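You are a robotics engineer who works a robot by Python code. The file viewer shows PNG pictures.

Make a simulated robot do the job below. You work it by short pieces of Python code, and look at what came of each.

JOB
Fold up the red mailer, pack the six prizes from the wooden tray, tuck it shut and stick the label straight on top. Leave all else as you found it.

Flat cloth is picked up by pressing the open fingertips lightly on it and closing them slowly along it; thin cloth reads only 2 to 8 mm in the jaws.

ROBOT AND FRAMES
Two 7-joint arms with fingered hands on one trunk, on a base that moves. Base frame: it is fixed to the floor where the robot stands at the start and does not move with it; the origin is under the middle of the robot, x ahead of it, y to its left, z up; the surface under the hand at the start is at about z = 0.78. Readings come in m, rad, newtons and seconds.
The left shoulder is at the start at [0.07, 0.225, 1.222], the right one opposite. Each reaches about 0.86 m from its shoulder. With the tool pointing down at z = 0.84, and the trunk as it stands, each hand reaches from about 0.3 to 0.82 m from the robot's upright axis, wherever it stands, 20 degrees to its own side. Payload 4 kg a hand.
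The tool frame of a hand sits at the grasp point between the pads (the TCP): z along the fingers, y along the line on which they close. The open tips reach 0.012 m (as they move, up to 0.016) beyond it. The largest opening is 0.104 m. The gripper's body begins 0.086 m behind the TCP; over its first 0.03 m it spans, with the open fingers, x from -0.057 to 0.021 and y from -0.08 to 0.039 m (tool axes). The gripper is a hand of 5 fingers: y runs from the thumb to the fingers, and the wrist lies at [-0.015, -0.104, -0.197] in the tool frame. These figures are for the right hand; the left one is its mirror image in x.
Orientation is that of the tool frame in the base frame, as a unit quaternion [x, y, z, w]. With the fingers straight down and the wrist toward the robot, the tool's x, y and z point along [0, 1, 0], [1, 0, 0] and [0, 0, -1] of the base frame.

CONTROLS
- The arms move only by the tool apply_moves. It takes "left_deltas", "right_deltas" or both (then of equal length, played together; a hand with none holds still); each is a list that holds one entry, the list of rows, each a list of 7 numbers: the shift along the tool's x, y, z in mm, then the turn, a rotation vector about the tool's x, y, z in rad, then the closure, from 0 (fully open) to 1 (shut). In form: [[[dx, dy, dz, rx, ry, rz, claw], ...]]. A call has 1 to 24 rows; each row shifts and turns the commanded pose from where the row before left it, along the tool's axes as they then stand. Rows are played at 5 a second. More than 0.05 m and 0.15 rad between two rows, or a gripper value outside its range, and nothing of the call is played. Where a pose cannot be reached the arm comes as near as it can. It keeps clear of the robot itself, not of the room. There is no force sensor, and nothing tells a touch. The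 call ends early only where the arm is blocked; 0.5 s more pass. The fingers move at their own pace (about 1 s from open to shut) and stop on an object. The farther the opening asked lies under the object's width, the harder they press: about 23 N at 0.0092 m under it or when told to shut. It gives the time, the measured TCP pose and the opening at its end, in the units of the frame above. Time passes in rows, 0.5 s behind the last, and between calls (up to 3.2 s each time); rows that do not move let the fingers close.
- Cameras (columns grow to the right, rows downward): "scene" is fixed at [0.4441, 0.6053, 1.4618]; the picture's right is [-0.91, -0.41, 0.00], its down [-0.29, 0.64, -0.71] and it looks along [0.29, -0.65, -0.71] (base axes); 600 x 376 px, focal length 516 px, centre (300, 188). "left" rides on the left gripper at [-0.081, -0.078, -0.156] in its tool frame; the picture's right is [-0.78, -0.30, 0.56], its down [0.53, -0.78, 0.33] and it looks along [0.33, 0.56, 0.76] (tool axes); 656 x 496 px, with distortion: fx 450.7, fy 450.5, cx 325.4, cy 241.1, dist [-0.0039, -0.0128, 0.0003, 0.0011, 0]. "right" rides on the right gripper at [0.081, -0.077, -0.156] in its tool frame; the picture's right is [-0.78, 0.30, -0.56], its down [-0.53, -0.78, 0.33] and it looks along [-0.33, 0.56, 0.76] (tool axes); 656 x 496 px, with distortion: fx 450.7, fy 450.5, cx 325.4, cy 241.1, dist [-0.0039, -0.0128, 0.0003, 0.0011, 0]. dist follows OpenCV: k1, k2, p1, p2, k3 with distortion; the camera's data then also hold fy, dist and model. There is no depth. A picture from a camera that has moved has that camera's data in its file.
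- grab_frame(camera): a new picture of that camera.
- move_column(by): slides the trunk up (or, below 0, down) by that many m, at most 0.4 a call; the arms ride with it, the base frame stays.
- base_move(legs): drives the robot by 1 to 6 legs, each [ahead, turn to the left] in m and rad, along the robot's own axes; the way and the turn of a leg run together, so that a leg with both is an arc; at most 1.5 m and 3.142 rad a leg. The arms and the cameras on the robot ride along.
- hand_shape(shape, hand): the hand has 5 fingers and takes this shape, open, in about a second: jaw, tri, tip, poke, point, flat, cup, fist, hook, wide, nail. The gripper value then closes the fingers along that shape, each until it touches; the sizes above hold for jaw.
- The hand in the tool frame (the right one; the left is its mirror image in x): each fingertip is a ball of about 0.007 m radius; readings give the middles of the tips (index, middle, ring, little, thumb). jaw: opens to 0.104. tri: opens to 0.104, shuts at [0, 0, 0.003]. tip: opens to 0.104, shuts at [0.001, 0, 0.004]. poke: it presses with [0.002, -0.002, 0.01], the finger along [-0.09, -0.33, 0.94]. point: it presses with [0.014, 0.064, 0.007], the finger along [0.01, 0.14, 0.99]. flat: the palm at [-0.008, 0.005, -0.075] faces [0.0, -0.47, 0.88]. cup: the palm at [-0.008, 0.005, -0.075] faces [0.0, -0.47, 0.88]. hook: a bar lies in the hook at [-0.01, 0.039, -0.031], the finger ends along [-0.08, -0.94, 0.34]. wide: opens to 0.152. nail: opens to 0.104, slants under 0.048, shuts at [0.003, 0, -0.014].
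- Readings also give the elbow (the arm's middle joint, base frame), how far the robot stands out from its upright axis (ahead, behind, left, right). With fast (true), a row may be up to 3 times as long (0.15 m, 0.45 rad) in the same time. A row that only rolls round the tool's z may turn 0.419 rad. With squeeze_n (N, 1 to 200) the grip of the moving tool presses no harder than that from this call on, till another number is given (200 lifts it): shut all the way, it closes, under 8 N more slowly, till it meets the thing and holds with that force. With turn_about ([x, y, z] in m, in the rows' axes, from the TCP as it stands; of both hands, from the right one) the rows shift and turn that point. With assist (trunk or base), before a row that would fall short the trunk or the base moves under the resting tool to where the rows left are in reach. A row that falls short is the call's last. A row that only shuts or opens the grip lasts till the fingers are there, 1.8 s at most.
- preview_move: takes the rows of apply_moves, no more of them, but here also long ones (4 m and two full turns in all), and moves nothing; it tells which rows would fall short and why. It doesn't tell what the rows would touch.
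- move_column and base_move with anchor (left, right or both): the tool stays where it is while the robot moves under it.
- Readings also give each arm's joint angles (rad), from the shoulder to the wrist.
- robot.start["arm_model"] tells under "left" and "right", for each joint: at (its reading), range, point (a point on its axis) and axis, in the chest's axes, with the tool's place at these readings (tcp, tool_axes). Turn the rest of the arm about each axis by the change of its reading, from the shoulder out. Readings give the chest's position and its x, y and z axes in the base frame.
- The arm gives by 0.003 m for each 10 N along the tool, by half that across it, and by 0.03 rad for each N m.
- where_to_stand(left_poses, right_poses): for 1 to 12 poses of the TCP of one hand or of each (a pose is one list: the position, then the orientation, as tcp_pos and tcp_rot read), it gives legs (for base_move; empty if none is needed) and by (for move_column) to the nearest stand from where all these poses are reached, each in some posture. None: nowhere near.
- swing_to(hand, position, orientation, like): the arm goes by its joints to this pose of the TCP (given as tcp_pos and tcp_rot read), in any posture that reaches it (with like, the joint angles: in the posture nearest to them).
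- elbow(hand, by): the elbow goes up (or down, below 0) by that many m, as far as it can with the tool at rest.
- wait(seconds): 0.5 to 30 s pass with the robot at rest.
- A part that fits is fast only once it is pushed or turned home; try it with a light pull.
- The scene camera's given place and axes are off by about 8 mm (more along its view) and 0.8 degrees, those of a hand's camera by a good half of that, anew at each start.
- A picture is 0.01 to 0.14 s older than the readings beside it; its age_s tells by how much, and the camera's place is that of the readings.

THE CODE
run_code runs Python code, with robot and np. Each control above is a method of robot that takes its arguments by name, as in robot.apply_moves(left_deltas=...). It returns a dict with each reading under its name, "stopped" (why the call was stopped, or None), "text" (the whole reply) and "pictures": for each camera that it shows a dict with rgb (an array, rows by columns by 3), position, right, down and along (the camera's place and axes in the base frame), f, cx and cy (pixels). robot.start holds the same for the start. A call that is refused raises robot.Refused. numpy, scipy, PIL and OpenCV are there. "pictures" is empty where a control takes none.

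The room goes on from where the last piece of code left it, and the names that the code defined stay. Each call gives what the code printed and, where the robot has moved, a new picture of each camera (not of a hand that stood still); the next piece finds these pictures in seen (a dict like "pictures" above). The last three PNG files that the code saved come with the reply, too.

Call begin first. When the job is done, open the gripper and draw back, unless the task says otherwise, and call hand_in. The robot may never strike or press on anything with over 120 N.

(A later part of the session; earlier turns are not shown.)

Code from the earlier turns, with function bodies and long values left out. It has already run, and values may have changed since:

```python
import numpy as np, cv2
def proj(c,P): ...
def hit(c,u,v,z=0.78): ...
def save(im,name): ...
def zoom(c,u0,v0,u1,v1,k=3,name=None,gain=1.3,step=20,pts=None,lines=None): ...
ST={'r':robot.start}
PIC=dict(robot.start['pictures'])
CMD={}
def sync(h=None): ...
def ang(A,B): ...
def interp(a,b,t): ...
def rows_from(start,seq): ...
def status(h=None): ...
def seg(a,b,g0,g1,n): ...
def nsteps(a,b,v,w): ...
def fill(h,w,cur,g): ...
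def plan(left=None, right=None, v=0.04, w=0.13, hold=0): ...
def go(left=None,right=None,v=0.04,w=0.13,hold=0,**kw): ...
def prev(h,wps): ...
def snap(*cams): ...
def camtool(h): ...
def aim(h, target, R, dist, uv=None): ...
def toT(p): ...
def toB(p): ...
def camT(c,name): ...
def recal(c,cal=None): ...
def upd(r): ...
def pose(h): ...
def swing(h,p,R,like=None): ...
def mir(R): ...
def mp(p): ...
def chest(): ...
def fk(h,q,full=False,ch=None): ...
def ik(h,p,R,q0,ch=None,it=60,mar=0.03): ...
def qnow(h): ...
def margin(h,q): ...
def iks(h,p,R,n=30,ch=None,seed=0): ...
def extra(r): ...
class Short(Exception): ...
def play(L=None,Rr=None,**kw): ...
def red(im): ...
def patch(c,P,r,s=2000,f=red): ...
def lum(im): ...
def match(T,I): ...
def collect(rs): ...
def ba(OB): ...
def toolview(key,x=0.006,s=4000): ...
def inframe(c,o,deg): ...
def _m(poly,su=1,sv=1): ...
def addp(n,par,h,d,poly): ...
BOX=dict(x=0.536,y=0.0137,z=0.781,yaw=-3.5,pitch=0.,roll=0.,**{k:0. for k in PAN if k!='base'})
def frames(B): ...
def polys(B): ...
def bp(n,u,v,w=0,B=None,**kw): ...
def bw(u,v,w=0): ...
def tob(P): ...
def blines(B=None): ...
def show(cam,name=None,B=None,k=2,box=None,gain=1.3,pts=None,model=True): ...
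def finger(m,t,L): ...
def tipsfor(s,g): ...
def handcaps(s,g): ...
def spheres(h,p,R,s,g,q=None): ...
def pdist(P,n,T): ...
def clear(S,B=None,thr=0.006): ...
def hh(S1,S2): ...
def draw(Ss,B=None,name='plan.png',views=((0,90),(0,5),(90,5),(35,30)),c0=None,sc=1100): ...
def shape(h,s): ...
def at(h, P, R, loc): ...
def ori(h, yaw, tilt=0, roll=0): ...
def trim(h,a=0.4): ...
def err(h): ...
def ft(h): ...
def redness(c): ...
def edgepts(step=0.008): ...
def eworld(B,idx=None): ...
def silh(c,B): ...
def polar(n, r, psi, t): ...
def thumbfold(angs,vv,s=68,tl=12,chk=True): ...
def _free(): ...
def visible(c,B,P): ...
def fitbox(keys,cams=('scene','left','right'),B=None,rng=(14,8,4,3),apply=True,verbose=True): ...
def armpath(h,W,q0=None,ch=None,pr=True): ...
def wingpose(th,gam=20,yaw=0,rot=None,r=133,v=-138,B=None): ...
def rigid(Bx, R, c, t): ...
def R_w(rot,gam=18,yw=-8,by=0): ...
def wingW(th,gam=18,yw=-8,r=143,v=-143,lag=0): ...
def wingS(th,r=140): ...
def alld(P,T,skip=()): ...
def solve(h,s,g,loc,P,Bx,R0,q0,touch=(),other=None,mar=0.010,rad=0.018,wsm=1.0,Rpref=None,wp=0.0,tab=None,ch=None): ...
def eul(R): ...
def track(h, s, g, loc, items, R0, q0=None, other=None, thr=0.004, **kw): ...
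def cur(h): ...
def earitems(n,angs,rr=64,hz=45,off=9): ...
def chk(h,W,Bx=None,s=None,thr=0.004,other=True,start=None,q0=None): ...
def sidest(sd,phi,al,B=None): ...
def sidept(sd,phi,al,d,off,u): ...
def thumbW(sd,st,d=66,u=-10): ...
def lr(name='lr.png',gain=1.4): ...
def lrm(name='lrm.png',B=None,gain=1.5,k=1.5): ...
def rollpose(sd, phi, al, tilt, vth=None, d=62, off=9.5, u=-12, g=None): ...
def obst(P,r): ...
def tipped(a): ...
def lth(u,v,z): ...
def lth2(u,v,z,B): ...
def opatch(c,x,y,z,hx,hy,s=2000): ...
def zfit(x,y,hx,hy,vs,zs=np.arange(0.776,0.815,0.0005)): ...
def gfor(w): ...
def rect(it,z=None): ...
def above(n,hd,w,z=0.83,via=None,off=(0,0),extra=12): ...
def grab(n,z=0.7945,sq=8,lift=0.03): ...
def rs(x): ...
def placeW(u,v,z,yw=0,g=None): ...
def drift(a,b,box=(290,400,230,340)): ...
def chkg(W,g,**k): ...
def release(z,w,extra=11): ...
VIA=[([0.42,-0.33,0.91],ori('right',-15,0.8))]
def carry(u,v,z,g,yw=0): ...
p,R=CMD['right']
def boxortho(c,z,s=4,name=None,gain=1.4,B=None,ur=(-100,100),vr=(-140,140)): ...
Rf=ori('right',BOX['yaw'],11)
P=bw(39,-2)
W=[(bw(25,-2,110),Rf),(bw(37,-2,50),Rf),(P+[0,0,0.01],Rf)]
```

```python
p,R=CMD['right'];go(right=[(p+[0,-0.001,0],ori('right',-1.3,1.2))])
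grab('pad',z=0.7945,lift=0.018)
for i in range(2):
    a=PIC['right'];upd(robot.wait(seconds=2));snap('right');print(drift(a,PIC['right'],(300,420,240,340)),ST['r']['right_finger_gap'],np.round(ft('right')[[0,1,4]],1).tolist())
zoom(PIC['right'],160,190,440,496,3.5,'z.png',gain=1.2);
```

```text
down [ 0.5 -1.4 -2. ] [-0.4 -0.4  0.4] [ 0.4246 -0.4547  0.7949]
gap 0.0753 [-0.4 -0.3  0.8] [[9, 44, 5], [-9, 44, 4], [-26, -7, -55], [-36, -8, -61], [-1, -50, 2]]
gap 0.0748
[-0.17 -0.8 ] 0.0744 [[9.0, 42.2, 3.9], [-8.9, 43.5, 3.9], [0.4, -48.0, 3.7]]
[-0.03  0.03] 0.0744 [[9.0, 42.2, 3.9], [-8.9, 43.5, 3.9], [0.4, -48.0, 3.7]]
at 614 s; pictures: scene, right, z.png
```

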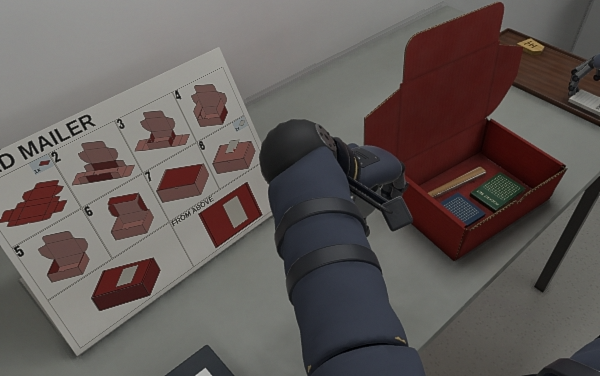

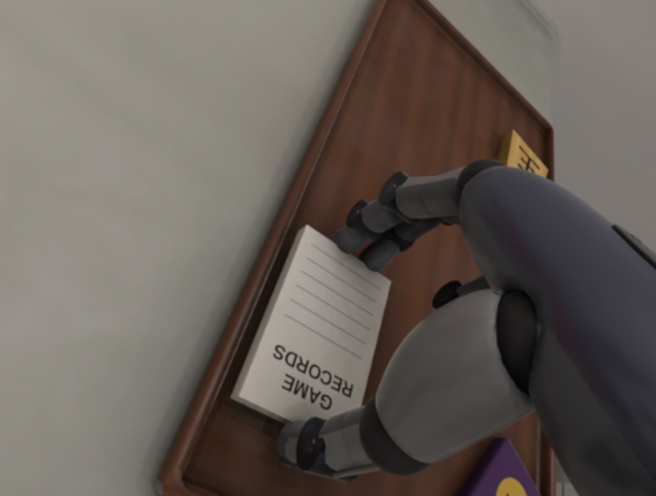

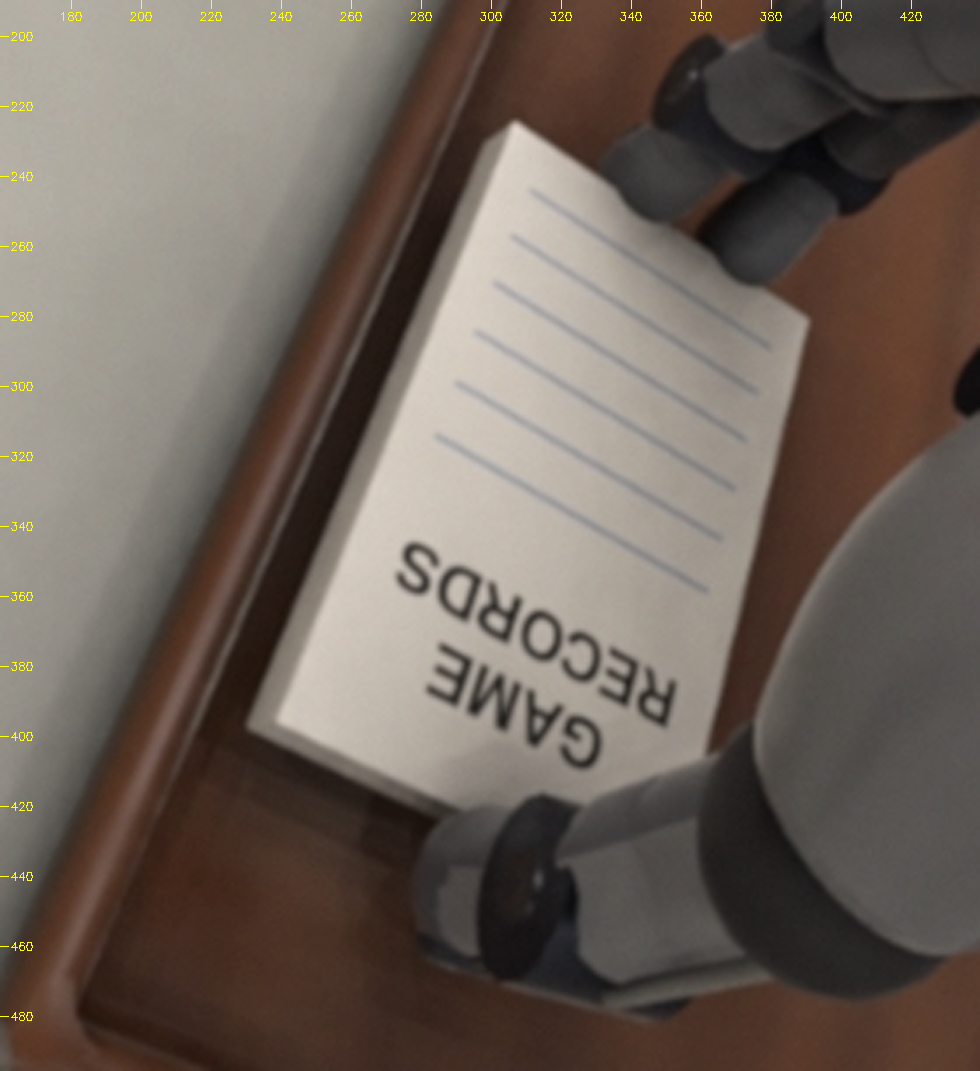

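```python
snap('left','scene');fitbox(['x','y','yaw','lid'],cams=('scene','left'))
carry(-11,62,0.8018,0.26)
release(0.8018,80.5,extra=9)
boxortho(PIC['right'],0.797,name='bo.png')
above('medal',-34.8,49.5,via=VIA,extra=9)
```

```text
fit x=0.4425(0.1) y=-0.0271(0.2) yaw=-7.6(0.1) lid=-3.5(0.2) med 0.77 [('scene', 265), ('left', 175)]
chk right margin 0.07 ikerr 0.000 {}
every row is in reach right fingertips a
gap 0.0721
right p=[0.441  0.0337 0.8119] gap=0.0728 q=[ 1.24  0.18 -1.78  1.91  0.55 -1.66  1.93] err(mm)=[ 1.1 -2.2 -1.9] ang=0.003
set [ 1.1  0.3 -0.8] [0.4409 0.0362 0.801 ]
gap 0.0894
every row is in reach right fingertips at the last pose, as now bent (base frame): [[0.186
chk right margin 0.06 ikerr 0.000 {}
right p=[ 0.3909 -0.5982  0.8274] gap=0.0576 q=[ 1.27  1.76 -1.78  1.84  0.78 -0.65  1.18] err(mm)=[-1.6 -0.4 -2.6] ang=0.002
at 630 s; pictures: scene, right, lr.png, bo.png, z.png
```

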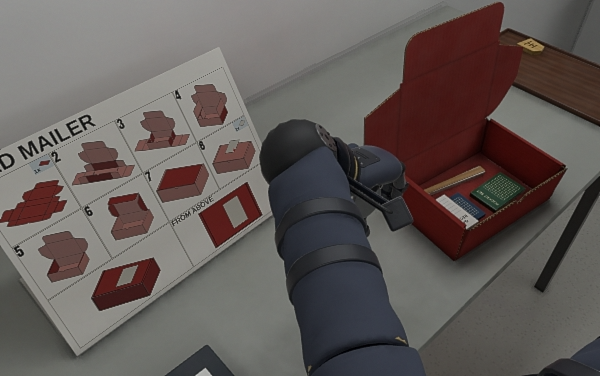

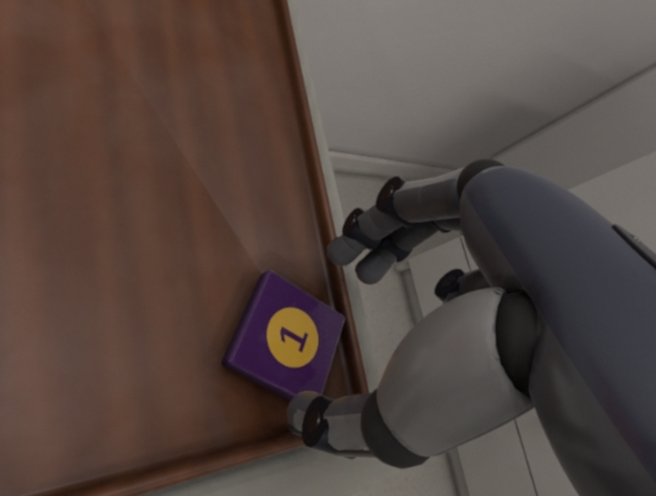

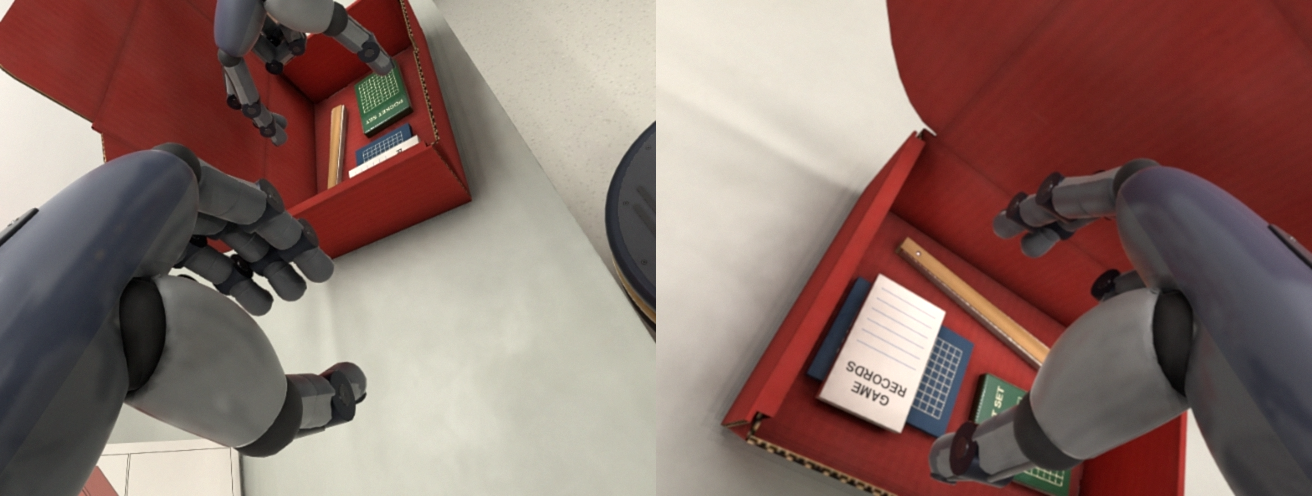

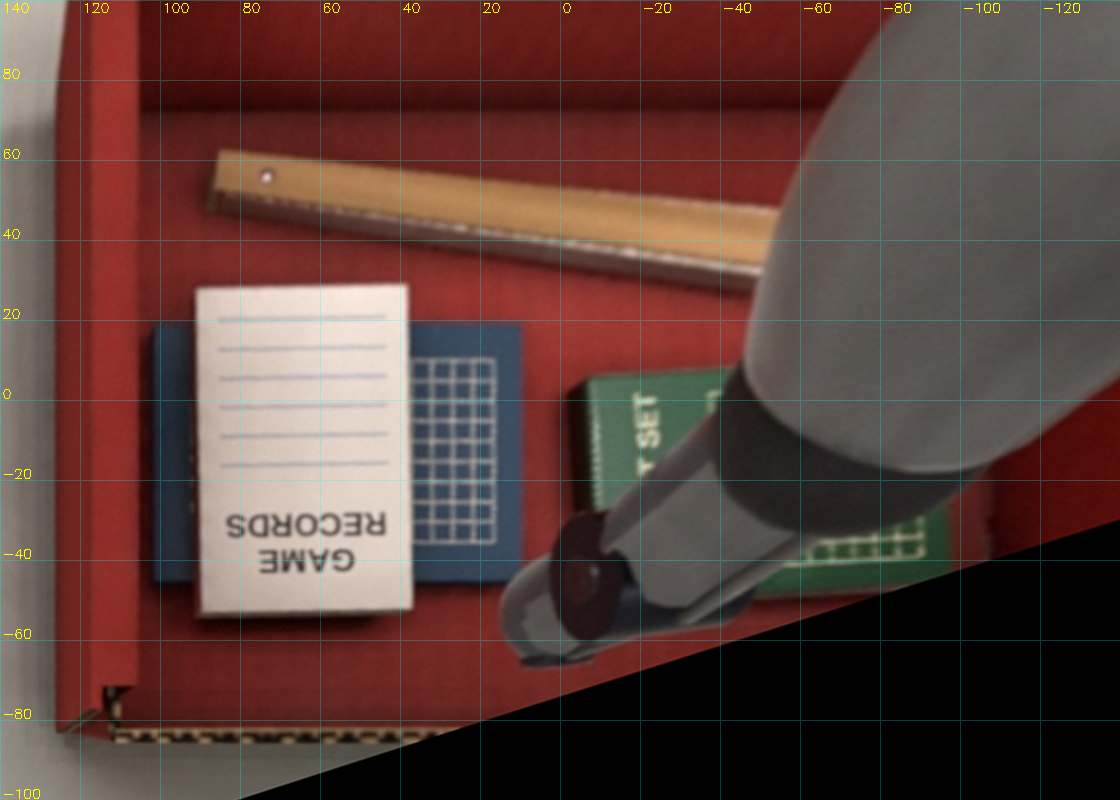

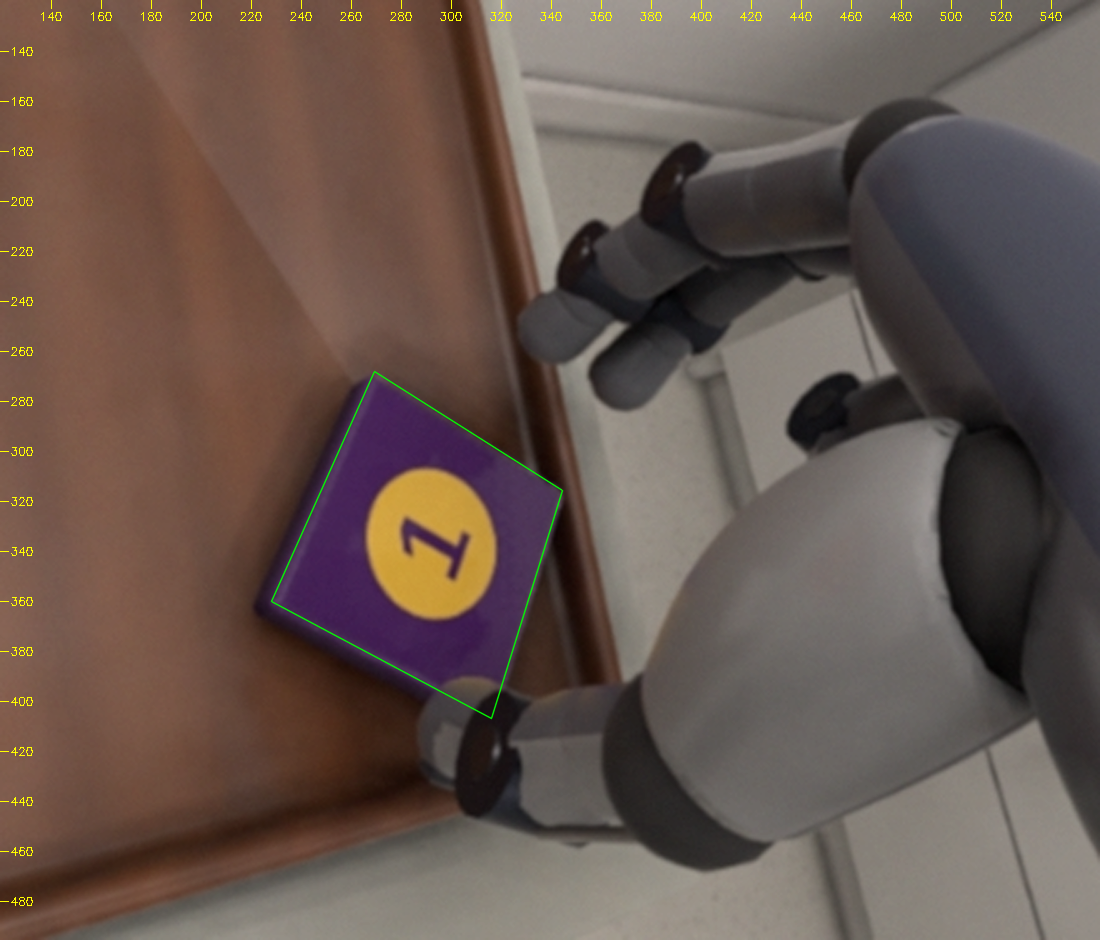

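```python
p,R=CMD['right'];go(right=[(p+R[:,0]*0.005,R)])
grab('medal',z=0.7955,lift=0.025)
```

```text
down [-1.9 -0.1 -2.8] [-3.6  0.5  1.8] [ 0.3929 -0.593   0.7973]
gap 0.0438 [-3.3  1.1  1.6] [[9, 25, 5], [-9, 25, 4], [-25, -7, -60], [-36, -8, -66], [0, -36, 3]]
gap 0.0432
at 636 s; pictures: scene, right, z.png
```

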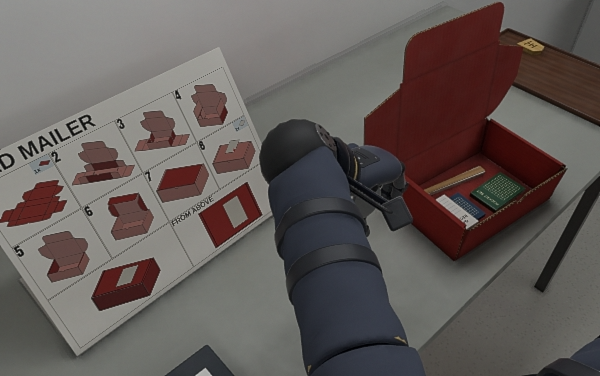

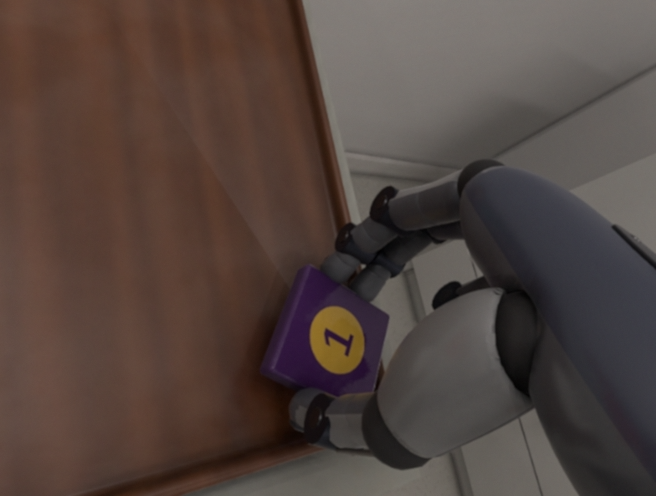

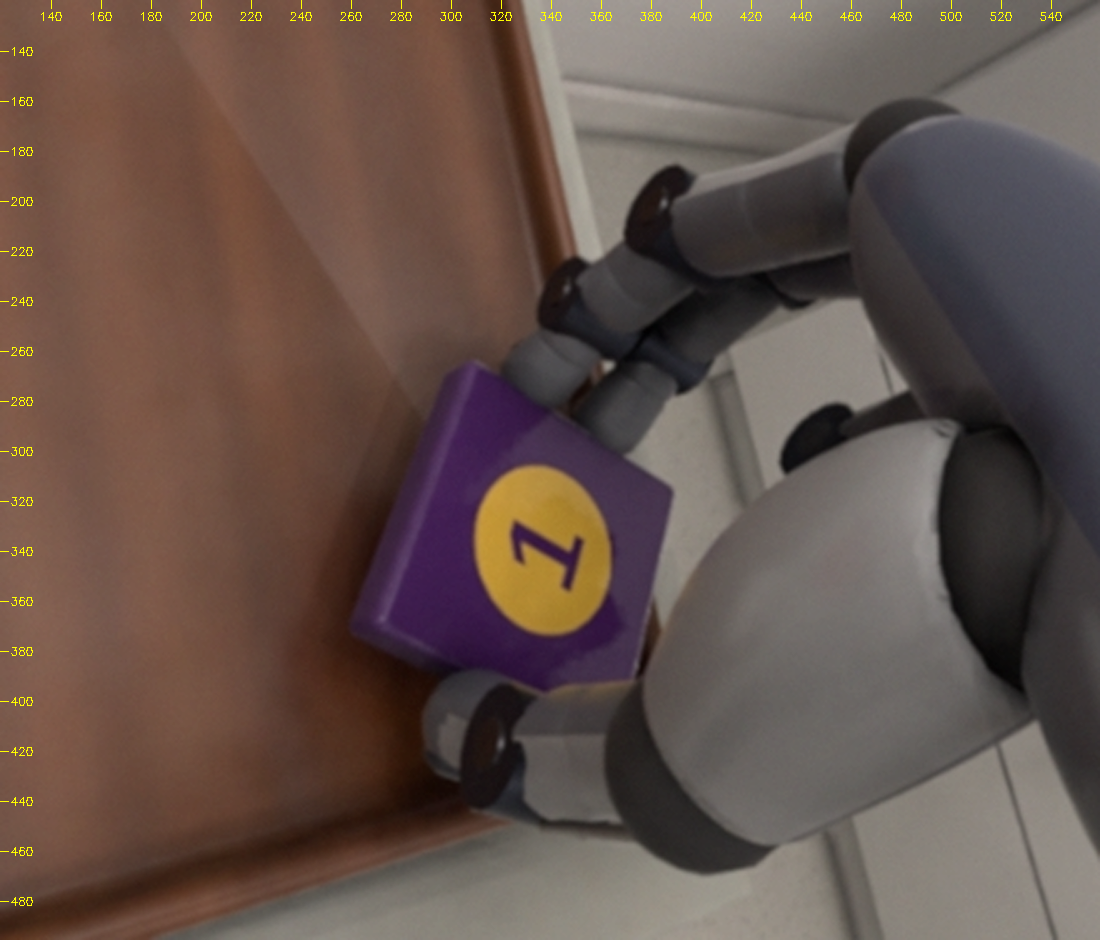

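```python
carry(-7,66,0.8115,0.56)
release(0.8115,49.5,extra=14)
boxortho(PIC['right'],0.80,name='bo.png')
above('shogi',-11,58,via=VIA,off=(-0.0025,0.0005),extra=12)
```

```text
chk right margin 0.09 ikerr 0.000 {}
every row is in reach right fingertips a
gap 0.0428
right p=[0.4465 0.0392 0.821 ] gap=0.0428 q=[ 1.25  0.17 -1.77  1.89  0.57 -1.67  1.92] err(mm)=[ 2.2 -0.1 -2.5] ang=0.007
set [1.  0.9 0.3] [0.4453 0.0402 0.8118]
gap 0.0692
every row is in reach right fingertips at the last pose, as now bent (base frame): [[0.42,
chk right margin 0.06 ikerr 0.000 {}
right p=[ 0.6436 -0.5985  0.8272] gap=0.0712 q=[ 1.26  0.99 -1.54  0.74  1.71 -0.64 -0.12] err(mm)=[-2.7 -2.  -2.8] ang=0.008
at 655 s; pictures: scene, right, lr.png, bo.png, z.png
```

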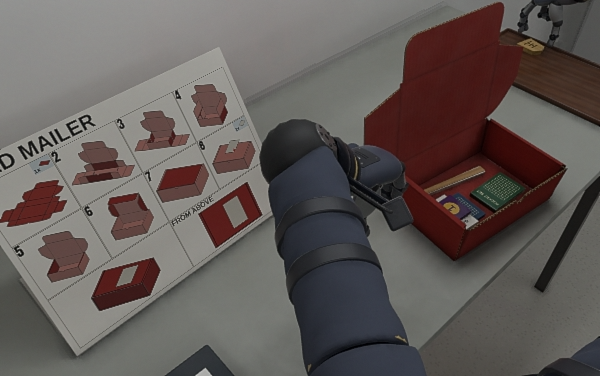

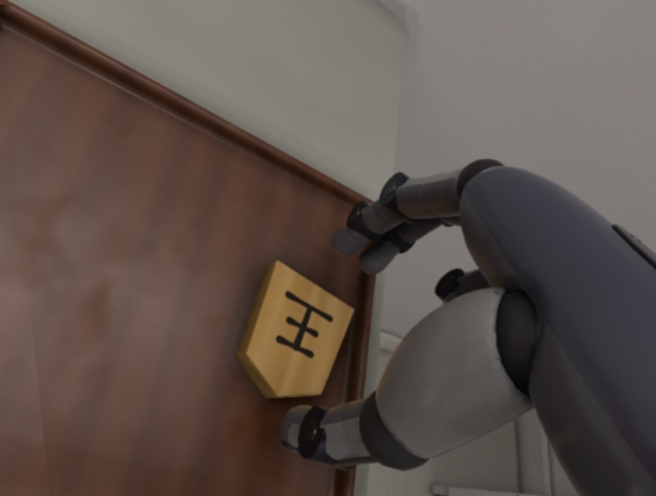

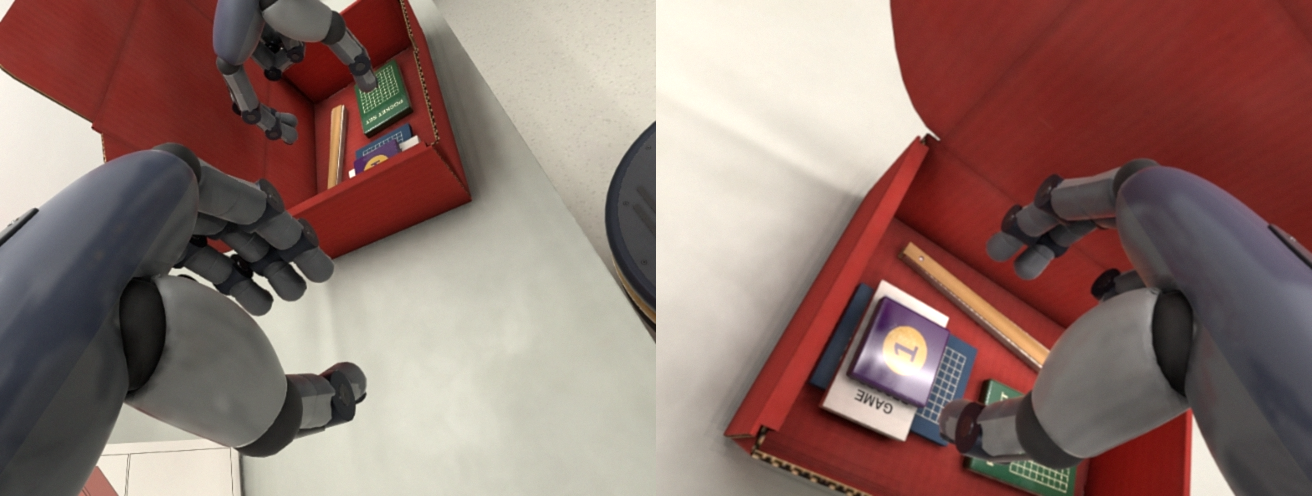

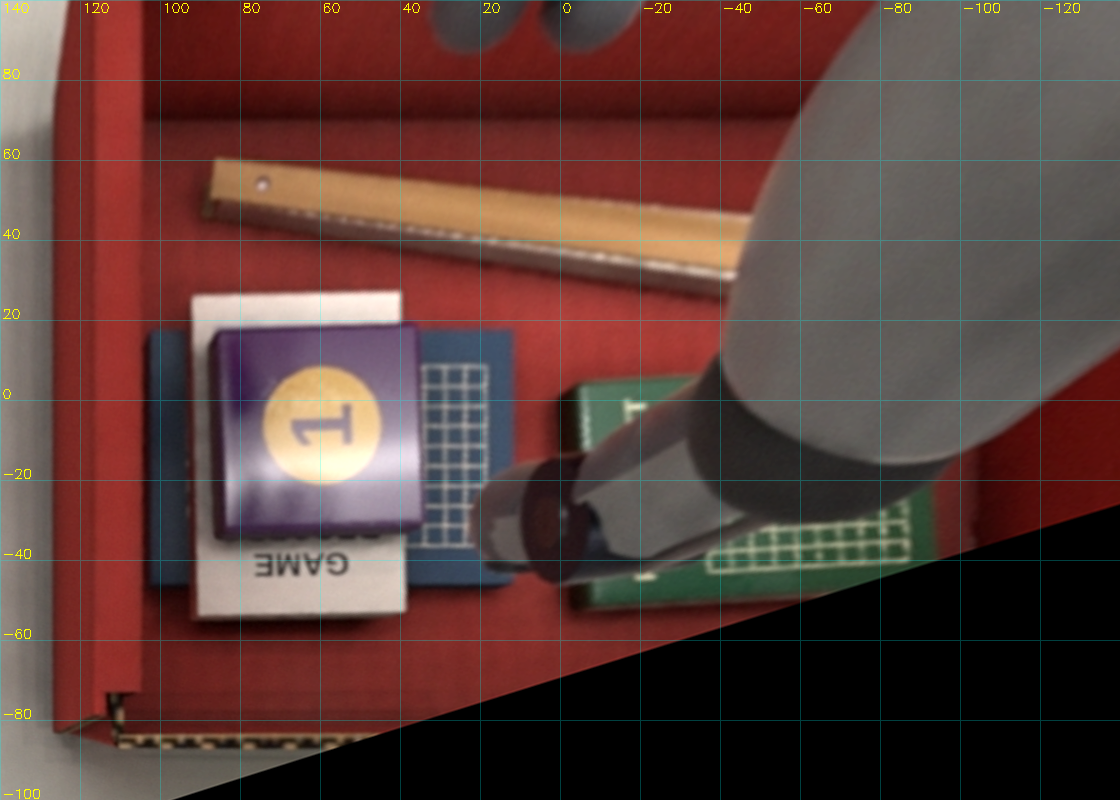

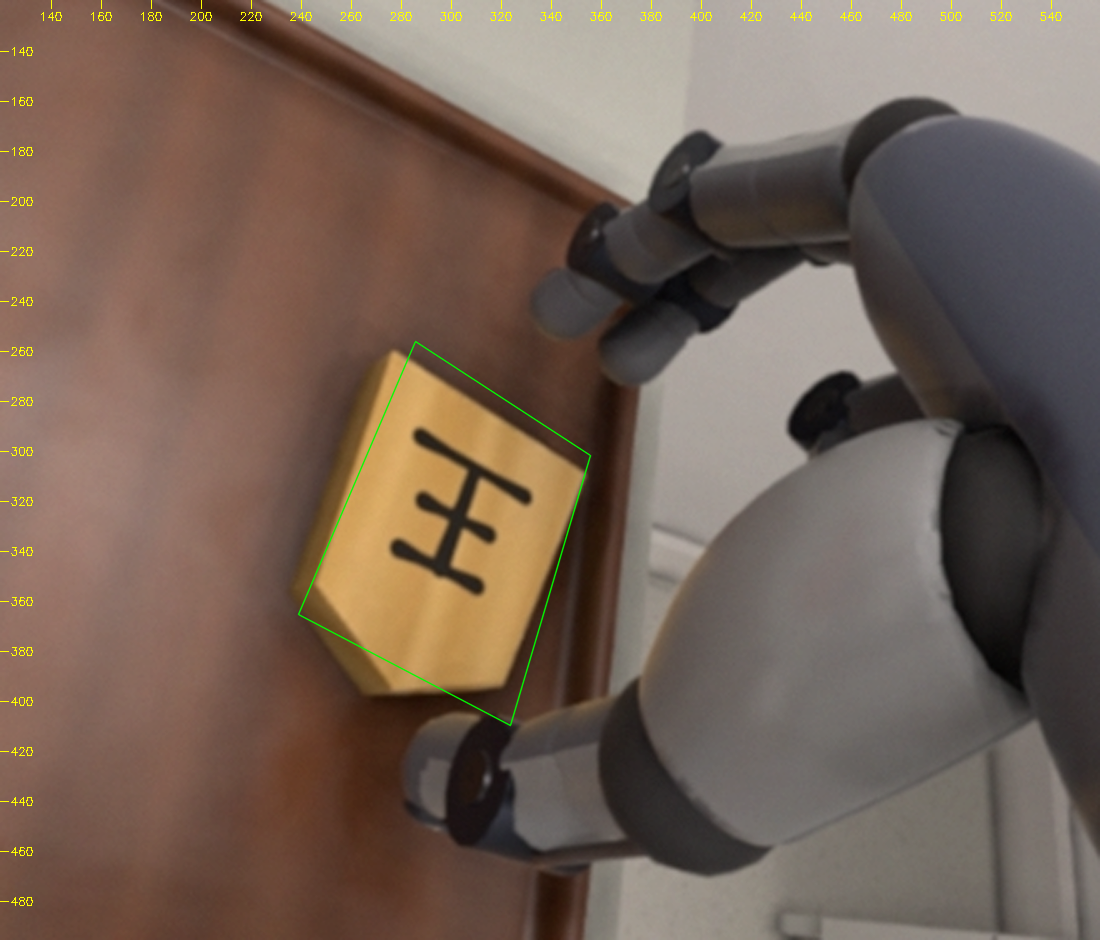

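```python
c=PIC['right'];A=hit(c,279,260,0.798);B_=hit(c,354,309,0.798);T_=hit(c,277,396,0.798);M=(A+B_)/2
hd=np.degrees(np.arctan2(*(M-T_)[[1,0]]));ctr=(M+T_)/2;print(A,B_,T_,hd,np.linalg.norm(M-T_),ctr)
e=pose('right')[0]-CMD['right'][0]
go(right=[(np.r_[ctr[:2]-0.3*e[:2],0.82],ori('right',hd,0.8))],hold=1);status('right')
grab('shogi',z=0.7975,lift=0.02)
a=PIC['right'];upd(robot.wait(seconds=2));snap('right');print(drift(a,PIC['right'],(280,380,280,370)),ST['r']['right_finger_gap'],np.round(ft('right')[[0,1,4]],1).tolist())
```

```text
[ 0.6783 -0.5769  0.798 ] [ 0.6685 -0.6246  0.798 ] [ 0.6165 -0.5893  0.798 ] -11.420546839085986 0.058015725174003684 [ 0.645 -0.595  0.798]
right p=[ 0.6426 -0.5955  0.8166] gap=0.0712 q=[ 1.25  0.98 -1.58  0.73  1.73 -0.6  -0.11] err(mm)=[-3.2 -1.1 -3.4] ang=0.007
down [-3.  -2.3 -3.6] [-1.9 -1.8  0.5] [ 0.6455 -0.5957  0.798 ]
gap 0.0535 [-2.8 -1.5 -1.3] [[9, 28, 4], [-9, 28, 4], [-24, -8, -58], [-37, -8, -64], [0, -41, 2]]
gap 0.0519
[-0.05  0.02] 0.0519 [[8.9, 28.3, 3.9], [-8.6, 27.6, 3.6], [0.0, -39.3, 2.8]]
at 662 s; pictures: scene, right, z.png
```

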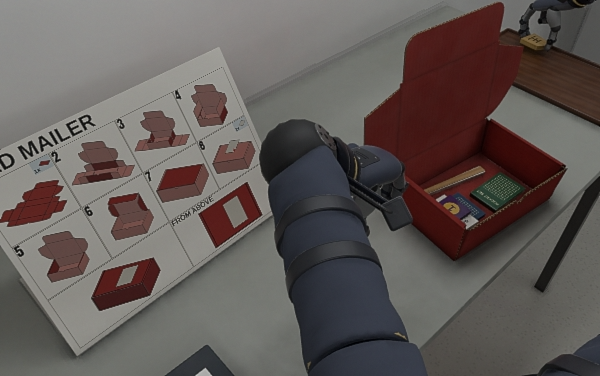

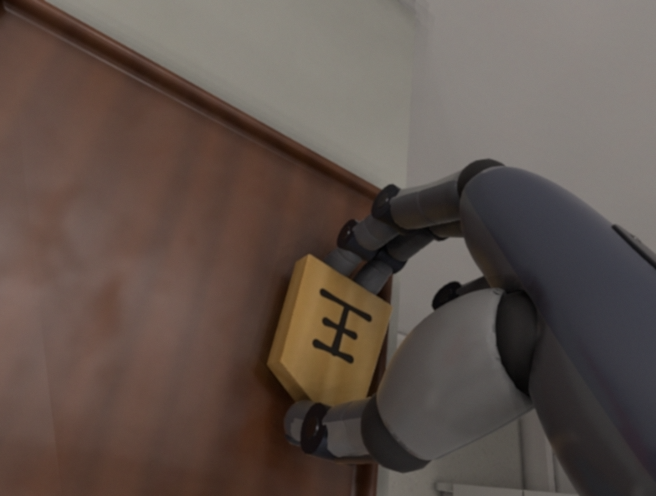

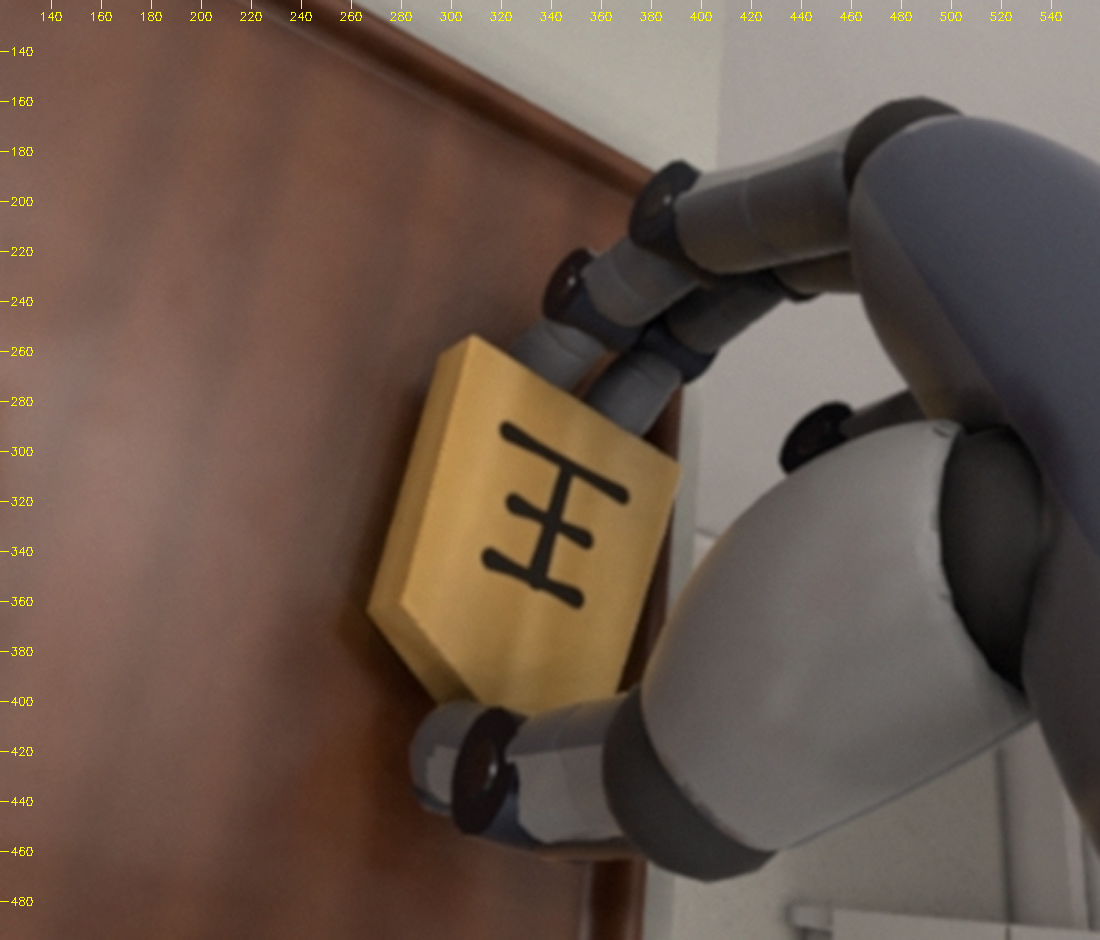

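```python
carry(-15,-50,0.809,0.48)
release(0.809,58,extra=12)
go(right=[(bw(-25,-30,160),ori('right',BOX['yaw'],0))],v=0.03)
snap();fitbox(['x','y','yaw','F','B','lid']);status()
boxortho(PIC['right'],0.80,name='bo.png');
```

```text
chk right margin 0.06 ikerr 0.000 {}
every row is in reach right fingertips a
gap 0.0515
right p=[ 0.4207 -0.074   0.8186] gap=0.0507 q=[ 1.21  0.54 -1.79  2.19  0.45 -1.63  1.88] err(mm)=[-0.3  0.6 -2.4] ang=0.010
set [ 0.7 -0.6 -3.2] [ 0.4217 -0.0752  0.8058]
gap 0.0703
fit x=0.4423(0.1) y=-0.0276(0.1) yaw=-7.7(0.1) F=86.9(0.2) B=84.2(0.4) lid=1.6(0.6) med 0.73 [('scene', 247), ('left', 177), ('right', 38)]
left p=[0.4312 0.2691 0.9684] gap=0.0361 q=[ 1.2   1.36 -1.21  1.91  2.17 -1.15 -1.09] err(mm)=[ 1.2 -0.9 -1.6] ang=0.005
right p=[ 0.4148 -0.0526  0.9388] gap=0.0703 q=[ 1.46  0.46 -1.6   2.3   0.84 -1.82  1.89] err(mm)=[ 1.1  0.9 -2.2] ang=0.006
at 676 s; pictures: scene, right, lr.png, bo.png
```

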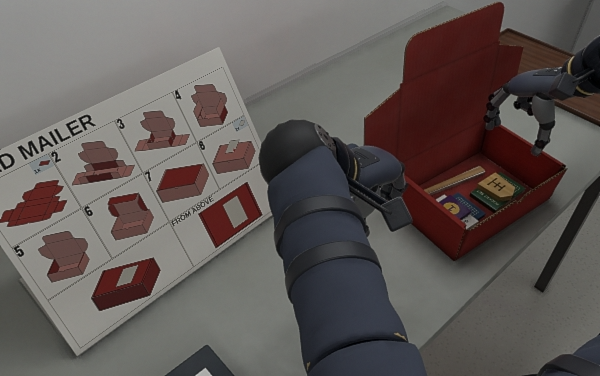

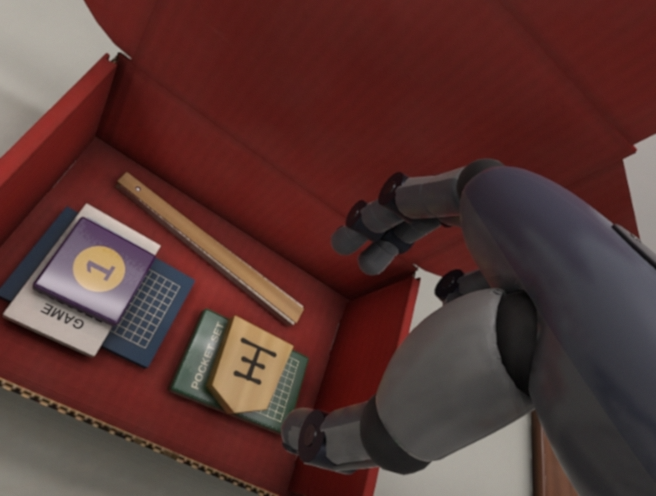

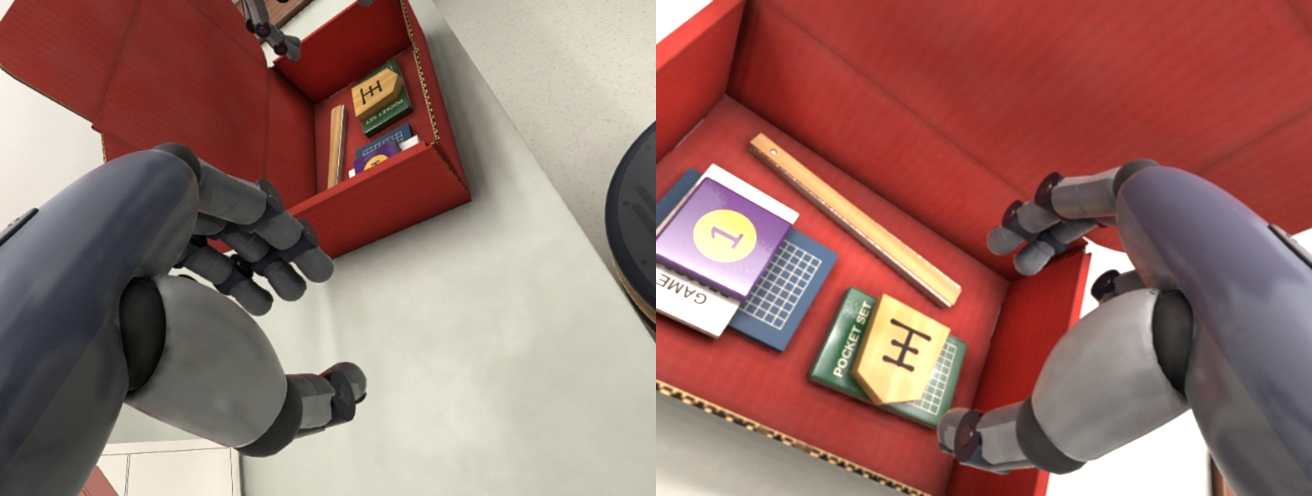

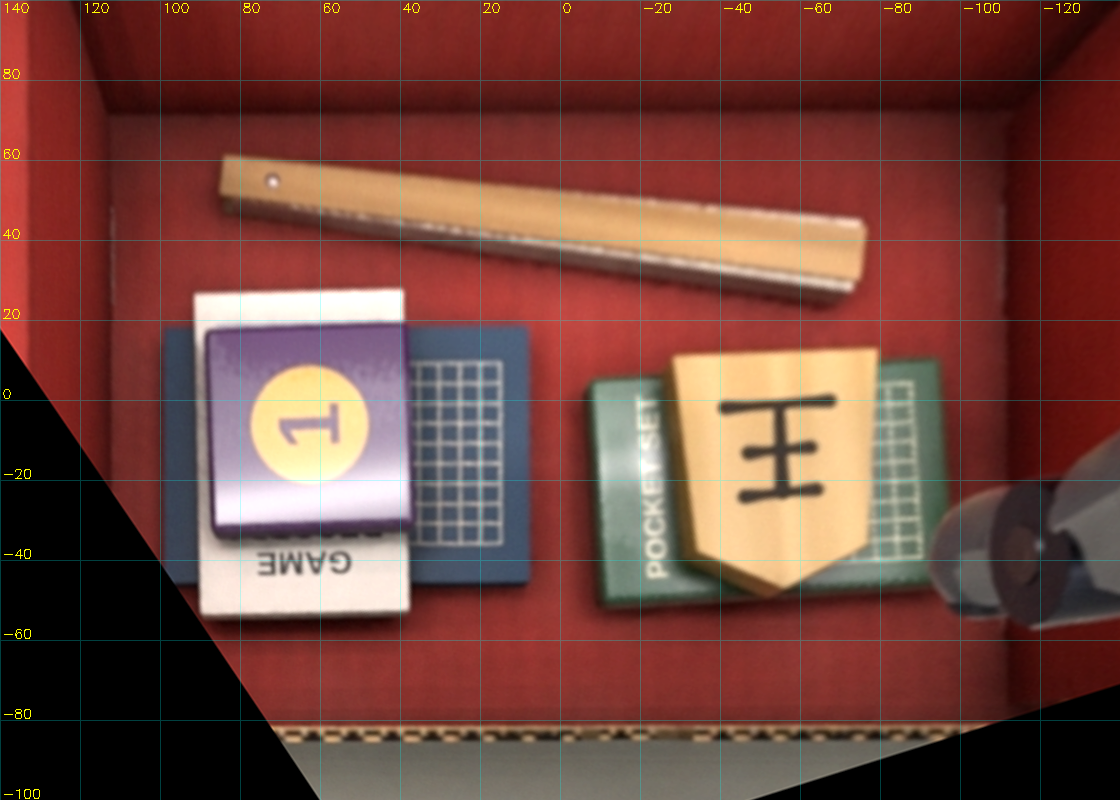

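```python
BOX.update(B=87,lid=-1.2)
upd(robot.move_column(by=0.05));sync('left');sync('right')
shape('left','tri')
yaw=BOX['yaw']
def wallgrip(B,z=58,u=-15):
    out={}
    for h,sg in (('left',1),('right',-1)):
        out[h]=(bp('base',u,sg*122,z+3,B=B),ori(h,-sg*90+B['yaw'],0))
    return out
G0=wallgrip(BOX);B1={**BOX,'x':0.505,'y':-0.005,'yaw':0.};G1=wallgrip(B1)
WW={}
for h in ('left','right'):
    p,R=G0[h];WW[h]=[(p+[-0.01,0,0.12],R,0.7),(p+[0,0,0.05],R,0.7),(p,R,0.7)]
    chk(h,WW[h]);print(prev(h,WW[h]+[G1[h]])[:60])
```

```text
chk left margin 0.54 ikerr 0.000 {}
every row is in reach
left fingertips at the last pose, as n
chk right margin 0.11 ikerr 0.000 {}
every row is in reach
right fingertips at the last pose, as
at 679 s; pictures: scene, right, left
```

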